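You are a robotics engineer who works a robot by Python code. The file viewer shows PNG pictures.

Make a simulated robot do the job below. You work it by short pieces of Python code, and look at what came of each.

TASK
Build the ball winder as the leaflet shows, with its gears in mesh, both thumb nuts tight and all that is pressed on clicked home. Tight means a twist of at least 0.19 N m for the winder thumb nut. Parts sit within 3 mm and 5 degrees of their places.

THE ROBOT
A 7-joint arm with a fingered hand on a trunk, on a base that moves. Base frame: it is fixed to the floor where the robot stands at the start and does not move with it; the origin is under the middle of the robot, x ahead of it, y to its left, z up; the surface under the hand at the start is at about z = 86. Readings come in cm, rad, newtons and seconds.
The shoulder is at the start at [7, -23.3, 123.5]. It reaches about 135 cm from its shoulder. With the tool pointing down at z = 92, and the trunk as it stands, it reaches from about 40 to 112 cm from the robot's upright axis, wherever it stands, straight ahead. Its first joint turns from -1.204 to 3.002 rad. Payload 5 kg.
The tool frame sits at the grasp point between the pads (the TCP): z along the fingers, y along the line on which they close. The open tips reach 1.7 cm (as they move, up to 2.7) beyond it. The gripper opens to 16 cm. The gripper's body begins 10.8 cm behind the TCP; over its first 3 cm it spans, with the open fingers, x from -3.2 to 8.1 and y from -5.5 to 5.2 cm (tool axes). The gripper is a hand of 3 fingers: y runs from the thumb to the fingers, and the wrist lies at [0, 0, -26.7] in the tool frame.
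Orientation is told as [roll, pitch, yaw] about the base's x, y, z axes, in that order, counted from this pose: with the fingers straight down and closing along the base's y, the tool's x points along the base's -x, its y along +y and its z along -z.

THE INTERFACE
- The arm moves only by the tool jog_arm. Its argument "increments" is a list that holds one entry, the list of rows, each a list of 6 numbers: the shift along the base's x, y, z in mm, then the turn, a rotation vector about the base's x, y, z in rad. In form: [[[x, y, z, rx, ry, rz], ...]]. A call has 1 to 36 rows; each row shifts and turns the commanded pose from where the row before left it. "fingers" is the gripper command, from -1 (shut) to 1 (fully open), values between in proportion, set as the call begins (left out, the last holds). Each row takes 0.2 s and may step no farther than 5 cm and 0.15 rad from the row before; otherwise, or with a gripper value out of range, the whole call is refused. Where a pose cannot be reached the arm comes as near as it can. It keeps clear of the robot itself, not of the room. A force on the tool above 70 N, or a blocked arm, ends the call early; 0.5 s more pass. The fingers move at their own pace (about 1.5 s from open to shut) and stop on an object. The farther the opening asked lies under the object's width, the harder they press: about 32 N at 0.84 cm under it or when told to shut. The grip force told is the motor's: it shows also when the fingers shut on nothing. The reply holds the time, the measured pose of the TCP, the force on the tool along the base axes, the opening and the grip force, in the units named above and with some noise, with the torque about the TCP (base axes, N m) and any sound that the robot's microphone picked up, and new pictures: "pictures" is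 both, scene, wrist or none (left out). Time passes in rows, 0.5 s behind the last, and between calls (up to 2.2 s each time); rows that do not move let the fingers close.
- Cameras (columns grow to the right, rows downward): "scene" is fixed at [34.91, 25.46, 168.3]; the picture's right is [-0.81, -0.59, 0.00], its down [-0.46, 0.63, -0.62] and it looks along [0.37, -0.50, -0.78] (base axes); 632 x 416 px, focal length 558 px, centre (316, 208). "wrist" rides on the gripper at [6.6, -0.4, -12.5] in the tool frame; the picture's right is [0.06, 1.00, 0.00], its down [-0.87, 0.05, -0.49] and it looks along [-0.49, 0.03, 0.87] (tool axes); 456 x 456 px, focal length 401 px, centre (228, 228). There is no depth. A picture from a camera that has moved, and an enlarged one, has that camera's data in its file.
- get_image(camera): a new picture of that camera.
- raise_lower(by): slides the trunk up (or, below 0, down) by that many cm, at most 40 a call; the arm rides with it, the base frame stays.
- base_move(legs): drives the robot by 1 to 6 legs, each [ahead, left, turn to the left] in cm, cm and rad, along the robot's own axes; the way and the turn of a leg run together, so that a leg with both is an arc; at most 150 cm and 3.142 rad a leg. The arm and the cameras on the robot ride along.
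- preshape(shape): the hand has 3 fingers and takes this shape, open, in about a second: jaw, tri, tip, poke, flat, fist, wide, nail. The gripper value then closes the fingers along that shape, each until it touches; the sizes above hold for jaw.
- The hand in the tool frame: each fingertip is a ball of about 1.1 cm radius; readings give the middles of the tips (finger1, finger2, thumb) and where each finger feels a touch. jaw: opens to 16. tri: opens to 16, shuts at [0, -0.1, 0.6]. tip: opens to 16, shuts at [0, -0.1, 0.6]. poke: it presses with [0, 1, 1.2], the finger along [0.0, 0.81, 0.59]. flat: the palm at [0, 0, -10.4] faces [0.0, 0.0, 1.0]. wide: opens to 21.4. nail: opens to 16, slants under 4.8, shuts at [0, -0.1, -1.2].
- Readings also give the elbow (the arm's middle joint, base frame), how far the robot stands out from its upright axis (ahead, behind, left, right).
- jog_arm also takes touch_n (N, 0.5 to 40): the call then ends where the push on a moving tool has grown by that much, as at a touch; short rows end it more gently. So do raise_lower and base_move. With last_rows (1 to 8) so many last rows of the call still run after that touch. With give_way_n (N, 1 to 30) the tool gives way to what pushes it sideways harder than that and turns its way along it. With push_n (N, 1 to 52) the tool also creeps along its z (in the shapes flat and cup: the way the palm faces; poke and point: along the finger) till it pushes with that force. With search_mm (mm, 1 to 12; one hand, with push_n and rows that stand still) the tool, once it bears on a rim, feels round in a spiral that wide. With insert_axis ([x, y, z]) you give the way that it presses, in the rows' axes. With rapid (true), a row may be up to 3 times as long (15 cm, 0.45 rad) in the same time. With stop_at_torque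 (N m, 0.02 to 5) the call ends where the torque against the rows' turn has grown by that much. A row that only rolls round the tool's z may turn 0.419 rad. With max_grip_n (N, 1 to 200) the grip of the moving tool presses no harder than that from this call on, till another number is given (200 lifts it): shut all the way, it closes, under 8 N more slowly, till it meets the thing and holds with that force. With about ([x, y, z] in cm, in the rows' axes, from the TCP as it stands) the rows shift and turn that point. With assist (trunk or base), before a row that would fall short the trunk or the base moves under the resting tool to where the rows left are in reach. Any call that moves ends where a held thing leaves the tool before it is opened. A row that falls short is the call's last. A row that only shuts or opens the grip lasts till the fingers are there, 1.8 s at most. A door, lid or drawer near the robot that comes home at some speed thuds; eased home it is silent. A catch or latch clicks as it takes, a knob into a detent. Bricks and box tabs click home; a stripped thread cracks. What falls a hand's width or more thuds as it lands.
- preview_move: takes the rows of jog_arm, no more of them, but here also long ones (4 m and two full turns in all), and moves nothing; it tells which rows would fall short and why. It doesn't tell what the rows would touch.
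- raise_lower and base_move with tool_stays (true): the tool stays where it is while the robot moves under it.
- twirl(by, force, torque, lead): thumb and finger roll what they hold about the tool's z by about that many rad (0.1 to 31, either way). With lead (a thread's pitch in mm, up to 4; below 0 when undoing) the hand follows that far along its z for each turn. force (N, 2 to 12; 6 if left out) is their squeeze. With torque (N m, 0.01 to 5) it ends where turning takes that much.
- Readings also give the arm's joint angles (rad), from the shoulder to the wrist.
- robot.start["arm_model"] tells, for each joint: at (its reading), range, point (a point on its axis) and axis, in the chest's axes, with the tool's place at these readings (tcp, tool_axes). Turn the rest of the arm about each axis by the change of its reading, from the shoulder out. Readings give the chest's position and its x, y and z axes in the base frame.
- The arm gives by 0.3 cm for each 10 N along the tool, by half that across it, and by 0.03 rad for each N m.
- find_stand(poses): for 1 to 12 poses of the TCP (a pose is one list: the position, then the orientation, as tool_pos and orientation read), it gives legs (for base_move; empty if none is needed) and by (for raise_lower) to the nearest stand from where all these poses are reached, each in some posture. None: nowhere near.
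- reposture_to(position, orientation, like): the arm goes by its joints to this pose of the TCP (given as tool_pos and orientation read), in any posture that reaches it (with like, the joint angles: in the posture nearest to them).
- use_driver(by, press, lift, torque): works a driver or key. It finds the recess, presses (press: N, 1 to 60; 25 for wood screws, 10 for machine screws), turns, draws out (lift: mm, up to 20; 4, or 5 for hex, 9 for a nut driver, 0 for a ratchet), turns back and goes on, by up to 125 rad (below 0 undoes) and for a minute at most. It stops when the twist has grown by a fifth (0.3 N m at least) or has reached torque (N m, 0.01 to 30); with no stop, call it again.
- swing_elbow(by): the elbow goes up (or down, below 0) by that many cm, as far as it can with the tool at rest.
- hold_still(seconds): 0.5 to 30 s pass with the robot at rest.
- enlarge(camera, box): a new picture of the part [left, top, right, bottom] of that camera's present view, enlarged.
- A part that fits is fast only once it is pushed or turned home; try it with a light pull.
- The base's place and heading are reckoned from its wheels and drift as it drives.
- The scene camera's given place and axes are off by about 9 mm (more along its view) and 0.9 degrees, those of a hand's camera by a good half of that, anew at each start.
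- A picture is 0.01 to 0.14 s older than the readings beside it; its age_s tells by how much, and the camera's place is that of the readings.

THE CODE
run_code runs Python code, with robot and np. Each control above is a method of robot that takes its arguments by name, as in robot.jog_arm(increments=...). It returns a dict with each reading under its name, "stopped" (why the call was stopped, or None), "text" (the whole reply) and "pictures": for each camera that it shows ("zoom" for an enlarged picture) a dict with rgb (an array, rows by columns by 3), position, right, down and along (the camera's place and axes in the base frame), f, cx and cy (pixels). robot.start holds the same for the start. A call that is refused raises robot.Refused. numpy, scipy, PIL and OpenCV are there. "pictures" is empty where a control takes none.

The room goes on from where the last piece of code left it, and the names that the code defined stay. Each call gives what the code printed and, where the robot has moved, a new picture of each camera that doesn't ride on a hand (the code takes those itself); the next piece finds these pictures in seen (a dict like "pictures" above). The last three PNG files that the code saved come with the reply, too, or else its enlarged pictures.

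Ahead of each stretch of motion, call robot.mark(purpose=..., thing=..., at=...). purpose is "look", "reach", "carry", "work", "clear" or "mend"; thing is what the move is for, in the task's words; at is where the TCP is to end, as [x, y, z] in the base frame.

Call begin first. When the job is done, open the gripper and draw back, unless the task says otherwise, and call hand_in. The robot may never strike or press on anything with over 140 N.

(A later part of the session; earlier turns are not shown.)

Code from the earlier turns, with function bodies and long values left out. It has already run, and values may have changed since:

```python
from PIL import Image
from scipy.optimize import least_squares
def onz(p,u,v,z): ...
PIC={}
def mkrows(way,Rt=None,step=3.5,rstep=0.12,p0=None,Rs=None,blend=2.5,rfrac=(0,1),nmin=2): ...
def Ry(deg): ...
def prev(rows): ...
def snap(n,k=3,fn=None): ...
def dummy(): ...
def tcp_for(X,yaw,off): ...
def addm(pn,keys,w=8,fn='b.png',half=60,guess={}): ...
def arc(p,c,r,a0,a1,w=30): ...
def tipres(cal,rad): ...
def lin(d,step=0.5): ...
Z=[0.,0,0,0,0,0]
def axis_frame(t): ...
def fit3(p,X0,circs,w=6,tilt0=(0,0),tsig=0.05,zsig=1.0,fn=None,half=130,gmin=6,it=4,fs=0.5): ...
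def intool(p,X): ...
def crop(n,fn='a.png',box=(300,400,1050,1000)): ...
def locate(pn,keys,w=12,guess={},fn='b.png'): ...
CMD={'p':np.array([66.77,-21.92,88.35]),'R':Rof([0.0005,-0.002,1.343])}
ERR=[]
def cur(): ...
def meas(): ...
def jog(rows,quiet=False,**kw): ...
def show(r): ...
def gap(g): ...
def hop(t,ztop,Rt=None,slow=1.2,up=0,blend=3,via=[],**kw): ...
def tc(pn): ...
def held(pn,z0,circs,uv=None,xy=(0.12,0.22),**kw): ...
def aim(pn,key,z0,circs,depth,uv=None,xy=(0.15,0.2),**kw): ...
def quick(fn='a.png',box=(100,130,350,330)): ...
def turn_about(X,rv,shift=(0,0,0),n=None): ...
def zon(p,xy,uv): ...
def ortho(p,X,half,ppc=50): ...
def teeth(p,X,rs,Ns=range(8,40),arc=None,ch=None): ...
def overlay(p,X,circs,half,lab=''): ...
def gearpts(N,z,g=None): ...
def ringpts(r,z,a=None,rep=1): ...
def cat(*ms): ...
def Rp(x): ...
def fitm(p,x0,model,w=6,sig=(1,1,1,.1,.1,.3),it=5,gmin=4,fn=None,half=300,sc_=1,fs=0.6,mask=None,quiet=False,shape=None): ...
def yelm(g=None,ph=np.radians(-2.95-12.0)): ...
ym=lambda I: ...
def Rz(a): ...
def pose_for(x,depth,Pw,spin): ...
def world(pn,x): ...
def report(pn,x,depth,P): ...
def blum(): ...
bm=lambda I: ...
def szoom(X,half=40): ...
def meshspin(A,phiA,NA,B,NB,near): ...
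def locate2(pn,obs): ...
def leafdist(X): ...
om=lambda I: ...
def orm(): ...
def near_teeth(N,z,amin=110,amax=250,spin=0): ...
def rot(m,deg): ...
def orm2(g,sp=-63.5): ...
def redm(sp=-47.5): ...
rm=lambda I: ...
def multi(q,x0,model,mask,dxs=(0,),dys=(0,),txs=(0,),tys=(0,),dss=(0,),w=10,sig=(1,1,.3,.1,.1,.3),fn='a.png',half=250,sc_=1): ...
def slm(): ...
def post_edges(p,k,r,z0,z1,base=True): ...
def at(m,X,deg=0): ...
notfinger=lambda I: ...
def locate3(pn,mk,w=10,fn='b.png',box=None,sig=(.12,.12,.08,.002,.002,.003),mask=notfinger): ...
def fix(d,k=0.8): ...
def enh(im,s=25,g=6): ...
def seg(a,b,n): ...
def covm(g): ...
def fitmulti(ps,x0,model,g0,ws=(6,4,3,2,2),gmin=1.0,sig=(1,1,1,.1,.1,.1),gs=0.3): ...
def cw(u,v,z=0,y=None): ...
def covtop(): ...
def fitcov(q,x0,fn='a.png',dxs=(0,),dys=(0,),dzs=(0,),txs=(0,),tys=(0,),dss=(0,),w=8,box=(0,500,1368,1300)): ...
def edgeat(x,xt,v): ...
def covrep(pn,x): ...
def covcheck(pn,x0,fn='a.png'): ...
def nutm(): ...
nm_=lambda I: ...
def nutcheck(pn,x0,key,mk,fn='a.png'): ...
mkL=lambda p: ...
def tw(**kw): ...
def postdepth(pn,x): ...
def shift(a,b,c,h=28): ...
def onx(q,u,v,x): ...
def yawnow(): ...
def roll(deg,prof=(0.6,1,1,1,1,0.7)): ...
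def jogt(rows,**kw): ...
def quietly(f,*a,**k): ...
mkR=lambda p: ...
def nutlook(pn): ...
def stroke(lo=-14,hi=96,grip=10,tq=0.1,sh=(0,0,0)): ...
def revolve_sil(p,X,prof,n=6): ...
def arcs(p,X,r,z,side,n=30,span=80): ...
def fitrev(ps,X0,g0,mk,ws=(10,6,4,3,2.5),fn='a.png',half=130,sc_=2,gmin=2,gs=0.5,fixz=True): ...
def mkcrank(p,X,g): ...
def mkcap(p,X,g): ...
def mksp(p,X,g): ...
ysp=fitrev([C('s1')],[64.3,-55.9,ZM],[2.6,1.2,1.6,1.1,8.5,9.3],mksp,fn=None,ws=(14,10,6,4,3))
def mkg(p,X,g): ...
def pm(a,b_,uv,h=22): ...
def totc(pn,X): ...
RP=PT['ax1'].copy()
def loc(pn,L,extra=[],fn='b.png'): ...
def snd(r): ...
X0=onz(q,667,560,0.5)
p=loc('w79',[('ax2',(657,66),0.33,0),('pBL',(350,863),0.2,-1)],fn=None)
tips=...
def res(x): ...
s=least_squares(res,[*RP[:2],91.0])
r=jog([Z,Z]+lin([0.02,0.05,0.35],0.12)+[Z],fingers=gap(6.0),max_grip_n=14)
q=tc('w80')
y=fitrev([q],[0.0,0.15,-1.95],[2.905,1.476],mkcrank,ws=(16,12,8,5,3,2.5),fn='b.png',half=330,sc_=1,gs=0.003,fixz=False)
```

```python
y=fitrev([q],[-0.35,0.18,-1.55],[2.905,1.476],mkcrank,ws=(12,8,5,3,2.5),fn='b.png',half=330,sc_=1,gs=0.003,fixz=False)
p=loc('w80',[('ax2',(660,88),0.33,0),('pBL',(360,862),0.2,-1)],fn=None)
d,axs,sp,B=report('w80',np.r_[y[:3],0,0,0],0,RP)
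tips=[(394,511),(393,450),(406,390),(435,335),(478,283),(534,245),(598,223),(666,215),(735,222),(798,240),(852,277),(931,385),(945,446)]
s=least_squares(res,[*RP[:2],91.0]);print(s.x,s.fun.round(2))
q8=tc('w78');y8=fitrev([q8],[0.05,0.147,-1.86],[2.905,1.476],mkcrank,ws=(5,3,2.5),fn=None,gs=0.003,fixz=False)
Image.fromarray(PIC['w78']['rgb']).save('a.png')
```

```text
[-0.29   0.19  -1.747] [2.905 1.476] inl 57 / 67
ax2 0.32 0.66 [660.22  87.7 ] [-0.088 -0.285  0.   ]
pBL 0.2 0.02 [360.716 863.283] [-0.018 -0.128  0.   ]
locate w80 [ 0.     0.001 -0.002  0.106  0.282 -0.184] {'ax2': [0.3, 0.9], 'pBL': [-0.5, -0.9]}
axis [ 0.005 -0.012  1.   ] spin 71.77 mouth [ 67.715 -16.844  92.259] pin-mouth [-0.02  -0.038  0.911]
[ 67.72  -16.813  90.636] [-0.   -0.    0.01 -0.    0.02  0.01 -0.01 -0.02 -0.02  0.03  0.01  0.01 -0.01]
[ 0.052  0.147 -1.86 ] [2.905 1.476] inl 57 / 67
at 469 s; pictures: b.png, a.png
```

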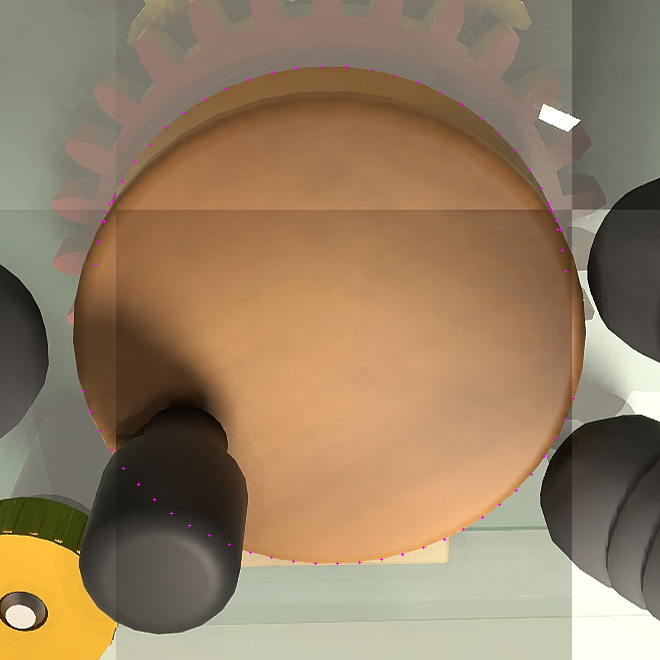

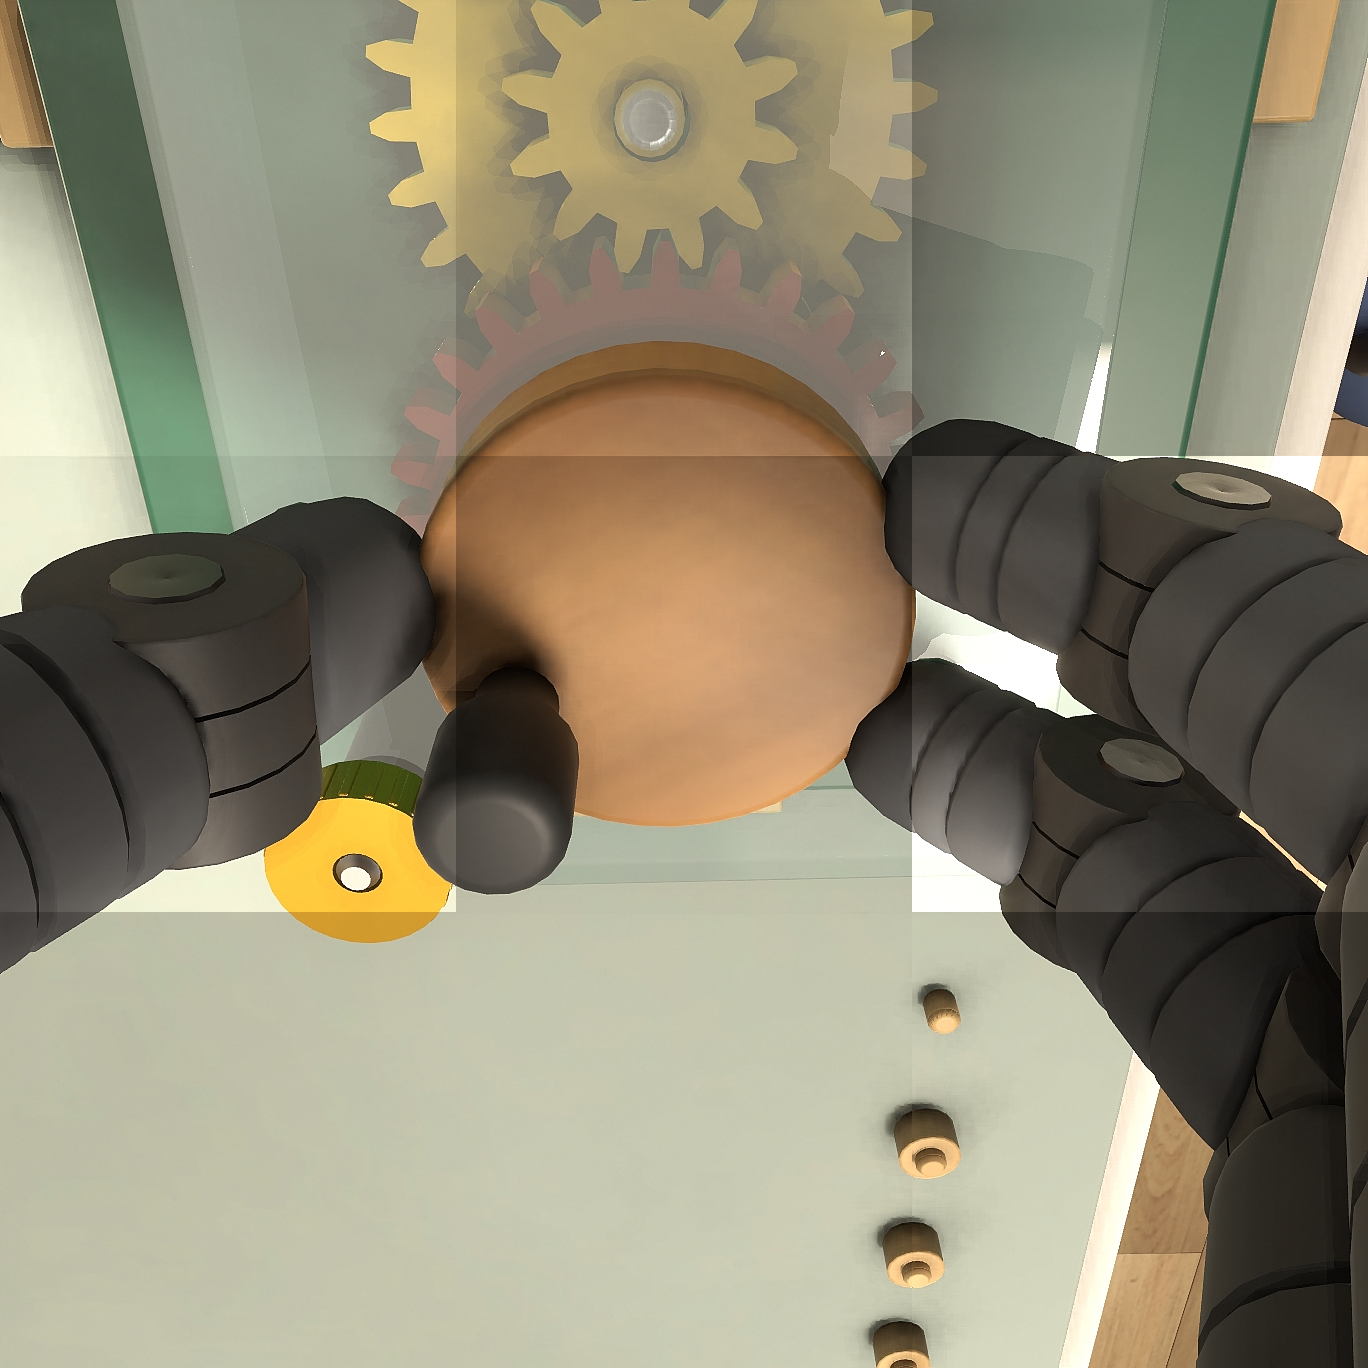

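```python
robot.mark(purpose='mend',thing='crank',at=[67.9,-17.1,95.4])
r=jog([[-0.65,-1.4,1.3,0,0,0]]*2+[Z],quiet=False)
r=jog([Z]*5,fingers=-1,max_grip_n=14);print(snd(r),r['fingertips'] if 'fingertips' in r else '')
quick('a.png')
```

```text
clock:469.2 | tool_pos:[67.72, -17.05, 94.29] | orientation:[0.005, -0.008, 1.252] | contact_force:[0.0, 0.0, 0.2] | torque:[-0.01, 0.02, 0.02] | finger_gap:6.02 | grasp_force:0.0 | joint angles:[2.053, 0.632, -2.073, 2.046, -1.21, 0.25, 0.11]
   meas-cmd [-0.05  0.1  -0.13] [ 0.009  0.002 -0.005]
clock:471.0 | tool_pos:[67.73, -17.05, 94.27] | orientation:[0.005, -0.008, 1.252] | contact_force:[0.1, 0.4, 0.1] | torque:[0.0, -0.02, 0.0] | finger_gap:4.92 | grasp_force:13.7 | joint angles:[2.053, 0.632, -2.073, 2.046, -1.21, 0.25, 0.11]
   >> ['mean force: [0.06, 0.02, 0.04]', 'touch: [[1.14, 2.71, 0.64], [-1.29, 2.8, 0.66], [-0.13, -2.59, 0.63]]']
   meas-cmd [-0.04  0.1  -0.15] [ 0.009  0.002 -0.005]
[] [[1.53, 3.54, 0.65], [-1.51, 3.52, 0.58], [-0.02, -3.59, 0.62]]
at 471 s; pictures: scene, a.png
```

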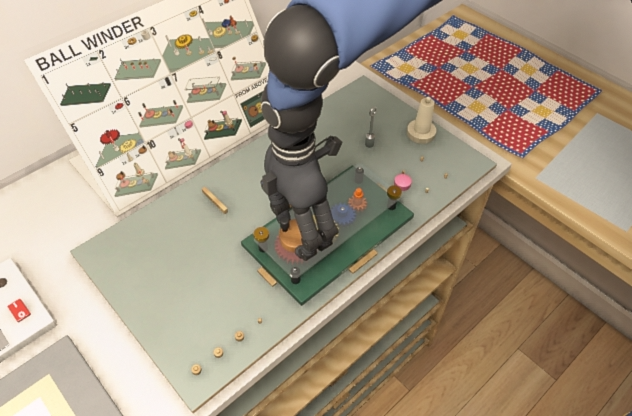

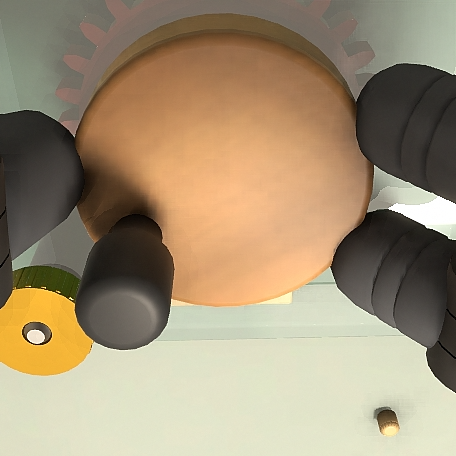

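```python
snap('w81',3);q=tc('w81');y81=fitrev([q],[0.03,0.15,-1.95],[2.905,1.476],mkcrank,ws=(8,5,3,2.5),fn=None,gs=0.003,fixz=False)
r=jog(lin([0,0,1.15],0.3),touch_n=5);print(snd(r))
snap('w82',3,'a.png');q=tc('w82');y82=fitrev([q],y81[:3],[2.905,1.476],mkcrank,ws=(8,5,3,2.5),fn=None,gs=0.003,fixz=False)
```

```text
[ 0.035  0.163 -1.991] [2.905 1.476] inl 54 / 64
clock:472.3 | tool_pos:[68.18, -17.18, 95.56] | orientation:[0.005, -0.008, 1.252] | contact_force:[0.0, -0.6, 0.5] | torque:[0.0, -0.02, 0.01] | finger_gap:4.92 | grasp_force:13.9 | joint angles:[2.065, 0.635, -2.065, 2.042, -1.222, 0.267, 0.105]
   >> ['touch: [[1.04, 2.8, 0.56], [-1.19, 2.79, 0.57], [-0.09, -2.76, 0.63]]']
   meas-cmd [ 0.41 -0.03 -0.01] [ 0.009  0.002 -0.005]
[]
[ 0.037  0.164 -1.998] [2.905 1.476] inl 53 / 66
at 472 s; pictures: scene, a.png
```

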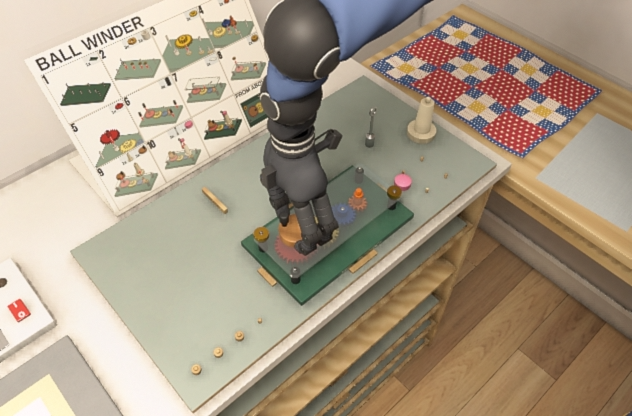

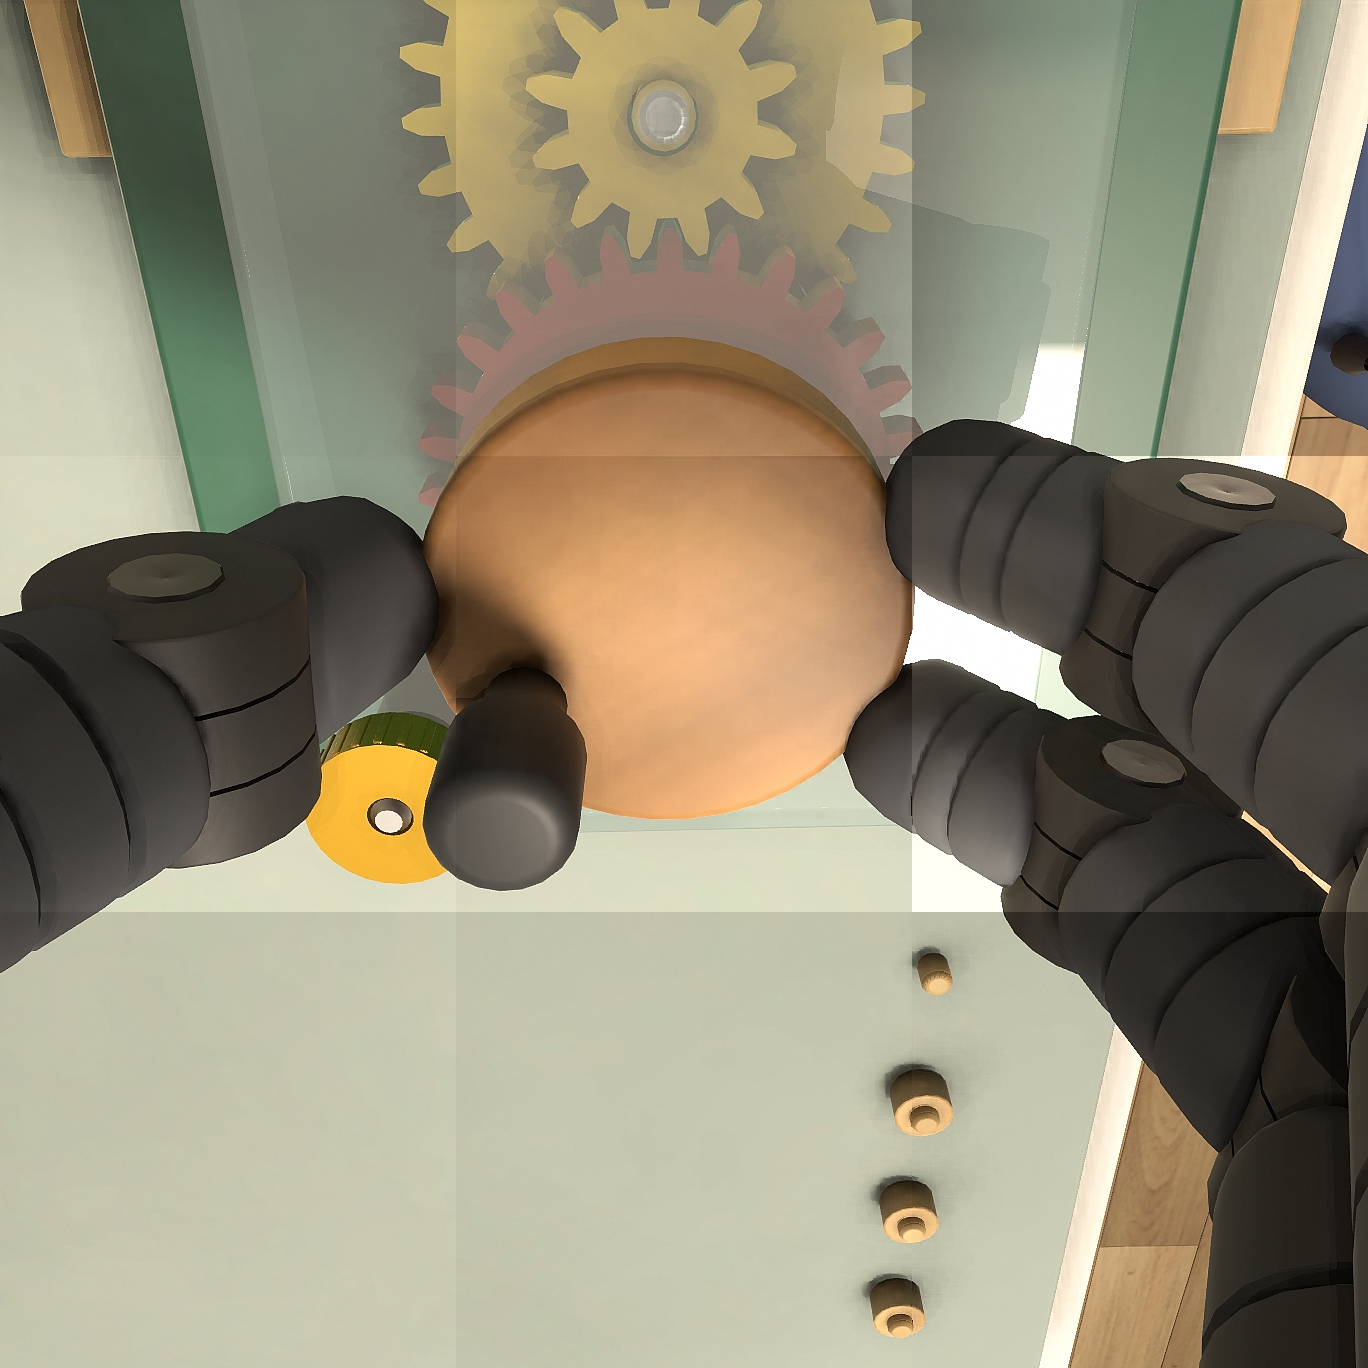

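```python
p=loc('w82',[('ax2',(663,117),0.33,0),('pBL',(388,821),0.2,-1)],fn=None)
d,axs,sp,B=report('w82',np.r_[y82[:3],0,0,0],0,RP)
tips=[(420,496),(420,444),(433,389),(459,340),(498,295),(550,259),(608,236),(671,228),(733,234),(793,255),(842,288),(882,329),(907,377)]
s=least_squares(res,[*RP[:2],90.7]);print(s.x,s.x[:2]-B[:2])
print([ (e[0],e[1].round(2)) for e in ERR[-12:]]);dummy()
```

```text
ax2 0.3 0.2 [663.966 117.313] [-0.166 -0.176  0.   ]
pBL 0.2 0.22 [388.698 821.722] [-0.12  -0.055  0.   ]
locate w82 [ 0.     0.    -0.002  0.179  0.171 -0.138] {'ax2': [0.2, 0.9], 'pBL': [-0.4, -1.0]}
axis [ 0.006 -0.011  1.   ] spin 71.85 mouth [ 67.767 -16.951  93.507] pin-mouth [-0.072  0.069 -0.337]
[ 67.686 -16.82   90.656] [-0.081  0.131]
[(448.3, array([-0.06, -0.14, -0.08])), (452.0, array([ 0.23,  0.08, -0.2 ])), (454.2, array([0.08, 0.01, 0.  ])), (456.1, array([ 0.08,  0.  , -0.02])), (459.1, array([-0.05, -0.06,  0.18])), (461.1, array([ 0.05, -0.01,  0.  ])), (463.2, array([0.  , 0.17, 0.23])), (465.3, array([ 0.2 ,  0.44, -0.08])), (468.5, array([ 0.17,  0.02, -0.19])), (469.2, array([-0.05,  0.1 , -0.13])), (471.0, array([-0.04,  0.1 , -0.15])), (472.3, array([ 0.41, -0.03, -0.01]))]
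at 472 s; pictures: d.png
```

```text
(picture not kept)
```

```python
robot.mark(purpose='work',thing='crank',at=[67.8,-17.05,94.2])
rows=[[-0.3,0.8,-1.5,0,0,0]]+lin([0,0,-1.35],0.15)
r=jog(rows,touch_n=7,max_grip_n=18);print(snd(r),CMD['p'])
quick()
```

```text
clock:474.7 | tool_pos:[67.72, -16.97, 94.24] | orientation:[0.006, -0.009, 1.252] | contact_force:[0.6, -1.3, 6.3] | torque:[-0.05, 0.02, -0.01] | finger_gap:4.9 | grasp_force:17.5 | joint angles:[2.044, 0.632, -2.066, 2.046, -1.213, 0.244, 0.11]
   >> ['touch: [[1.06, 2.83, 0.56], [-1.22, 2.82, 0.56], [-0.09, -2.73, 0.53]]']
   meas-cmd [-0.02  0.1   0.17] [ 0.01   0.003 -0.005]
[] [ 67.738 -17.069  94.07 ]
at 475 s; pictures: scene, a.png
```

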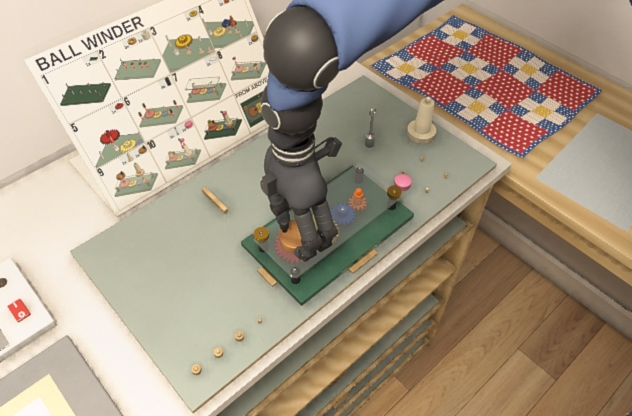

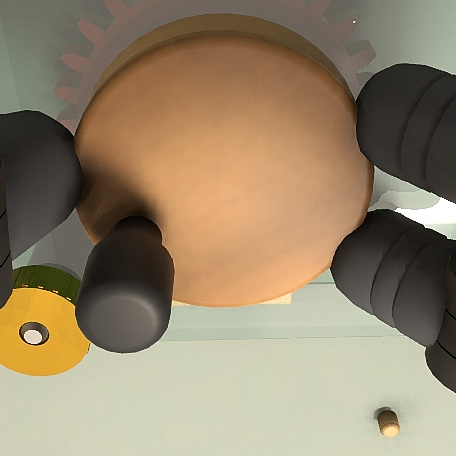

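```python
for i in range(3):
    r=jog([[0,-0.15,-1.3,0,0,0]]);print(snd(r),CMD['p'])
    if snd(r) or r['finger_gap']<4.7 or r['tool_pos'][2]<94.02: break
quick()
```

```text
clock:475.2 | tool_pos:[67.7, -16.96, 94.2] | orientation:[0.006, -0.009, 1.252] | contact_force:[0.8, -1.4, 8.2] | torque:[0.05, -0.01, 0.04] | finger_gap:4.88 | grasp_force:18.2 | joint angles:[2.044, 0.632, -2.066, 2.046, -1.213, 0.244, 0.11]
   >> ['touch: [[1.14, 2.86, 0.65], [-1.17, 2.74, 0.6], [-0.1, -2.69, 0.5]]']
   meas-cmd [-0.04  0.12  0.26] [ 0.01   0.003 -0.005]
[] [ 67.738 -17.084  93.94 ]
clock:475.6 | tool_pos:[67.89, -16.85, 94.19] | orientation:[0.006, -0.009, 1.252] | contact_force:[1.1, -2.3, 10.2] | torque:[-0.05, 0.02, 0.02] | finger_gap:4.88 | grasp_force:18.4 | joint angles:[2.042, 0.632, -2.066, 2.044, -1.213, 0.243, 0.11]
   >> ['touch: [[1.19, 2.88, 0.59], [-1.21, 2.79, 0.65], [0.01, -2.7, 0.51]]']
   meas-cmd [0.15 0.25 0.38] [ 0.01   0.003 -0.005]
[] [ 67.738 -17.099  93.81 ]
clock:475.9 | tool_pos:[67.89, -16.9, 94.18] | orientation:[0.006, -0.009, 1.252] | contact_force:[0.8, 0.1, 10.8] | torque:[0.05, 0.05, 0.01] | finger_gap:4.88 | grasp_force:18.0 | joint angles:[2.042, 0.634, -2.066, 2.044, -1.213, 0.244, 0.108]
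   >> ['touch: [[1.1, 2.84, 0.64], [-1.22, 2.84, 0.6], [-0.06, -2.68, 0.49]]']
   meas-cmd [0.15 0.21 0.5 ] [ 0.01   0.003 -0.005]
[] [ 67.738 -17.114  93.68 ]
at 476 s; pictures: scene, a.png
```

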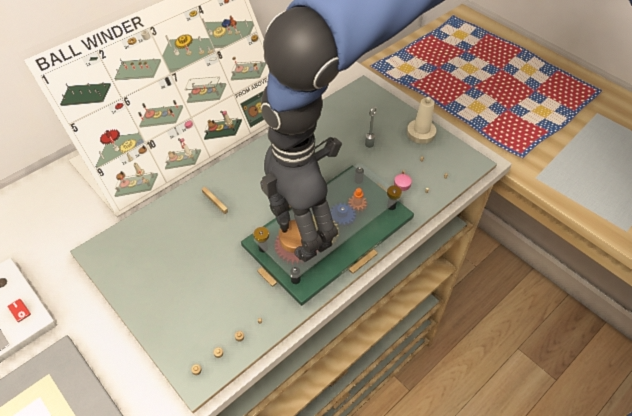

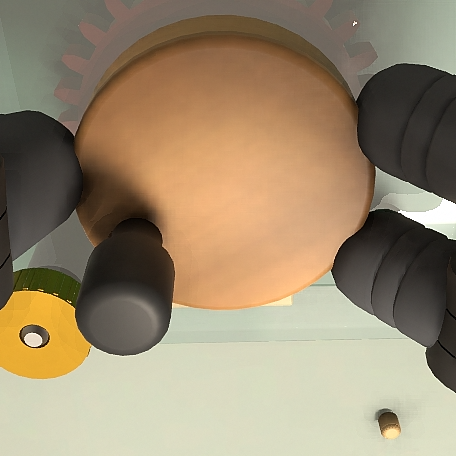

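```python
for i in range(3):
    r=jog([[0,0,-1.2,0,0,0]]);print(snd(r),CMD['p'])
    if snd(r) or r['finger_gap']<4.7 or r['tool_pos'][2]<94.04: break
quick()
```

```text
clock:476.3 | tool_pos:[67.91, -16.97, 93.97] | orientation:[0.006, -0.011, 1.253] | contact_force:[0.0, -0.9, 12.5] | torque:[0.03, 0.05, -0.03] | finger_gap:4.9 | grasp_force:18.2 | joint angles:[2.04, 0.634, -2.066, 2.042, -1.211, 0.243, 0.106]
   >> ['touch: [[1.14, 2.79, 0.63], [-1.23, 2.84, 0.62], [-0.13, -2.7, 0.5]]', 'heard: snap']
   meas-cmd [0.17 0.14 0.41] [ 0.012  0.002 -0.004]
['heard: snap'] [ 67.738 -17.114  93.56 ]
at 476 s; pictures: scene, a.png
```

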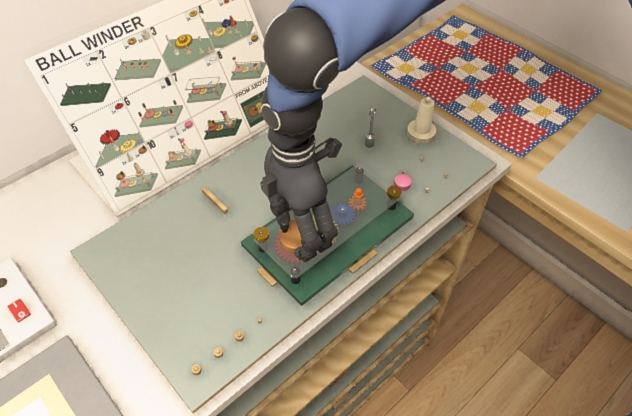

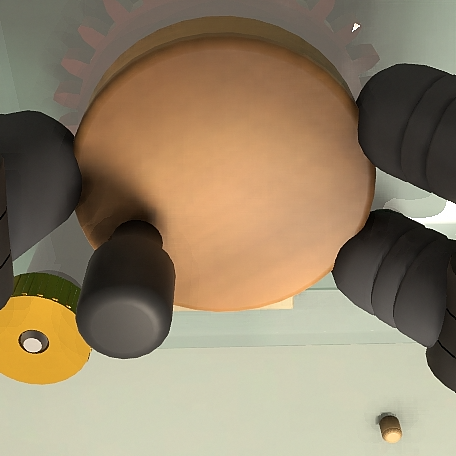

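```python
r=jog(lin([0.03,0.03,0.8],0.2));print(snd(r),CMD['p'])
snap('w83',3,'a.png');q=tc('w83');y83=fitrev([q],[0.05,0.16,-1.85],[2.905,1.476],mkcrank,ws=(10,6,3,2.5),fn=None,gs=0.003,fixz=False)
```

```text
clock:477.5 | tool_pos:[67.93, -16.96, 94.19] | orientation:[0.006, -0.009, 1.253] | contact_force:[1.0, -0.5, -0.8] | torque:[-0.04, -0.04, 0.01] | finger_gap:4.85 | grasp_force:18.6 | joint angles:[2.054, 0.63, -2.073, 2.046, -1.208, 0.251, 0.112]
   >> ['touch: [[1.12, 2.81, 0.66], [-1.22, 2.79, 0.57], [-0.07, -2.7, 0.47]]']
   meas-cmd [ 0.16  0.12 -0.17] [ 0.01   0.003 -0.004]
[] [ 67.768 -17.084  94.36 ]
[ 0.048  0.157 -1.99 ] [2.905 1.476] inl 49 / 62
at 478 s; pictures: scene, a.png
```

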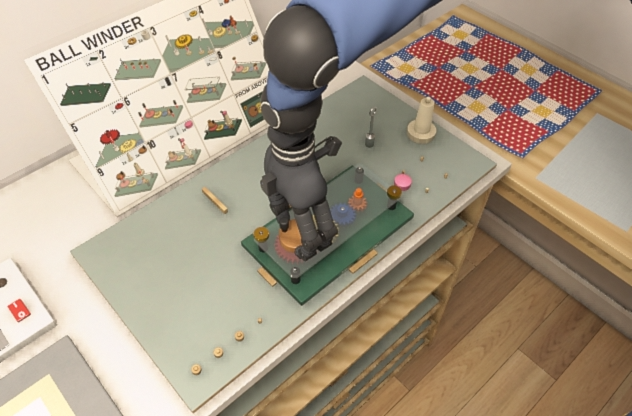

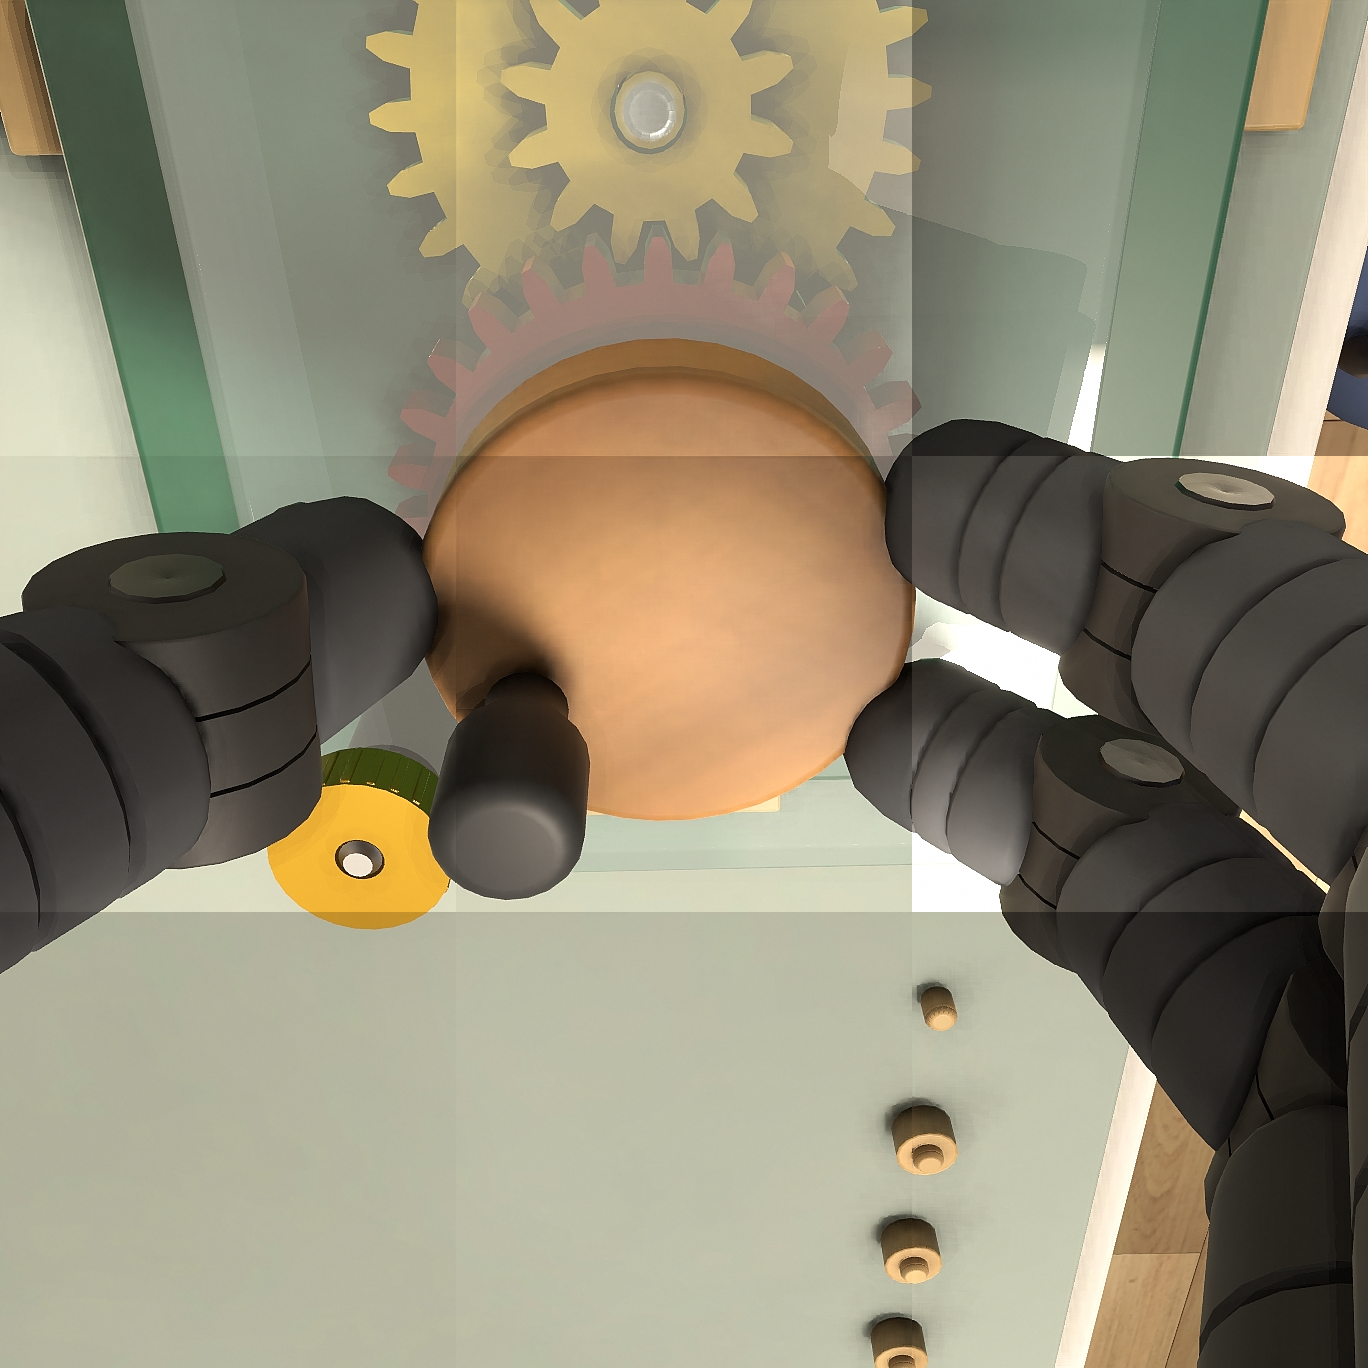

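```python
r=jog(lin([0,0,0.3],0.1),touch_n=3);print(snd(r),CMD['p'])
snap('w84',3);q=tc('w84');y84=fitrev([q],y83[:3],[2.905,1.476],mkcrank,ws=(6,3,2.5),fn=None,gs=0.003,fixz=False)
Image.fromarray(np.vstack([PIC[n]['rgb'][0:520,300:1000] for n in ['w83','w84']])).save('a.png')
for nm,uv in [('redL',(410,420)),('redT',(657,250)),('redR',(900,400)),('ax2',(650,110)),('nut',(357,865)),('crank',(660,345))]:
    print(nm,pm(PIC['w83']['rgb'],PIC['w84']['rgb'],uv,h=20))
```

```text
clock:478.4 | tool_pos:[67.99, -16.9, 94.54] | orientation:[0.006, -0.007, 1.254] | contact_force:[1.4, -1.9, -0.7] | torque:[-0.02, -0.06, 0.05] | finger_gap:4.85 | grasp_force:18.4 | joint angles:[2.056, 0.628, -2.072, 2.046, -1.211, 0.253, 0.113]
   >> ['touch: [[1.14, 2.85, 0.57], [-1.22, 2.77, 0.8], [-0.1, -2.69, 0.47]]']
   meas-cmd [ 0.22  0.18 -0.12] [ 0.009  0.004 -0.003]
[] [ 67.768 -17.084  94.66 ]
[ 0.045  0.155 -2.042] [2.905 1.476] inl 43 / 66
redL (array([-1.125, -3.   ]), 0.8477622270584106)
redT (array([-0.875, -7.75 ]), 0.8496090769767761)
redR (array([ 0.  , -3.75]), 0.8350048065185547)
ax2 (array([-1.   , -7.375]), 0.9370066523551941)
nut (array([ 4.625, -8.   ]), 0.298117458820343)
crank (array([-4.375, -1.125]), 0.9860954880714417)
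at 478 s; pictures: scene, a.png
```

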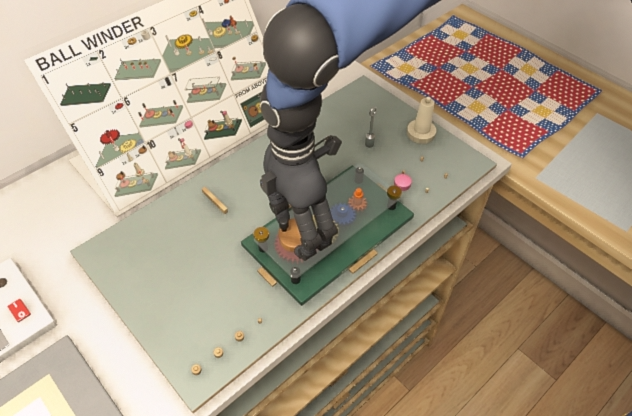

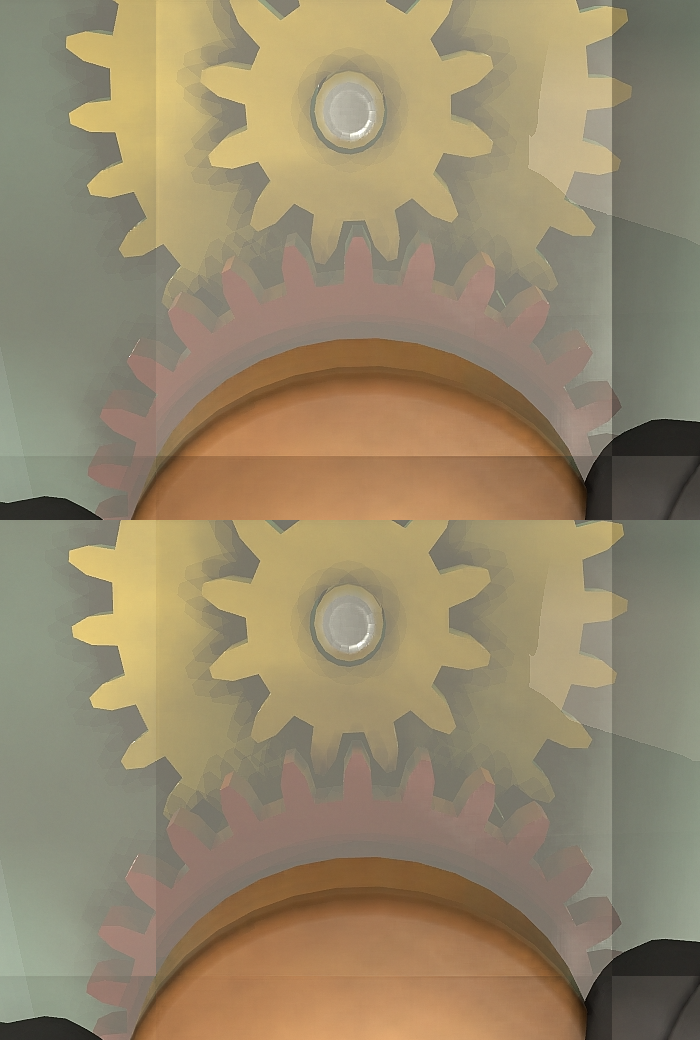

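```python
r=jog(lin([0,0,-0.55],0.2));print(snd(r))
robot.mark(purpose='clear',thing='crank',at=[67.8,-17.1,99.5])
r=jog([Z,Z],fingers=gap(6.2));print(snd(r))
snap('w85',3,'b.png')
ts=ysp[:3]+[0.10,0.07,0]-Rz(np.radians(72))@[0.05,0.25,0];print(ts)
robot.mark(purpose='reach',thing='spindle',at=[float(ts[0]),float(ts[1]),93.4])
p0=CMD['p'].copy()
rows=lin([0,0,0.8],0.8)+mkrows([[p0[0],p0[1],101.0],[ts[0],ts[1],101.0],[ts[0],ts[1],99.0]],Ry(72),p0=p0+[0,0,0.8],blend=3.5,step=4.2);print(len(rows));prev(rows)
r=jog(rows);print(snd(r))
snap('w86',3,'a.png')
```

```text
clock:479.2 | tool_pos:[67.93, -16.95, 94.05] | orientation:[0.006, -0.007, 1.253] | contact_force:[1.1, -2.0, 1.6] | torque:[-0.04, -0.01, 0.0] | finger_gap:4.85 | grasp_force:18.0 | joint angles:[2.049, 0.63, -2.073, 2.046, -1.208, 0.248, 0.112]
   >> ['touch: [[1.11, 2.83, 0.55], [-1.21, 2.75, 0.56], [-0.05, -2.68, 0.52]]']
   meas-cmd [ 0.16  0.13 -0.06] [ 0.009  0.004 -0.004]
[]
clock:480.5 | tool_pos:[67.82, -17.01, 94.02] | orientation:[0.006, -0.009, 1.253] | contact_force:[-0.2, -0.7, 1.2] | torque:[-0.02, 0.01, 0.01] | finger_gap:6.21 | grasp_force:0.1 | joint angles:[2.047, 0.63, -2.073, 2.046, -1.208, 0.246, 0.112]
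   >> ['mean force: [-0.09, -0.29, 0.42]']
   meas-cmd [ 0.05  0.07 -0.09] [ 0.01   0.003 -0.004]
[]
[ 64.748 -55.988  87.18 ]
14
every row is in reach
fingertips at the last pose, as now bent (base frame): [[60.6, -56.0, 98.3], [61.5, -53.1, 98.3], [69.0, -57.2, 98.3]]
clock:483.8 | tool_pos:[65.1, -55.94, 98.94] | orientation:[0.008, -0.009, 1.253] | contact_force:[0.6, -0.7, 0.1] | torque:[0.0, -0.05, 0.0] | finger_gap:6.21 | grasp_force:0.1 | joint angles:[2.353, 1.169, -2.339, 1.885, -1.456, 0.262, -0.635]
   meas-cmd [ 0.35  0.05 -0.06] [ 0.011  0.005 -0.004]
[]
at 484 s; pictures: scene, b.png, a.png
```

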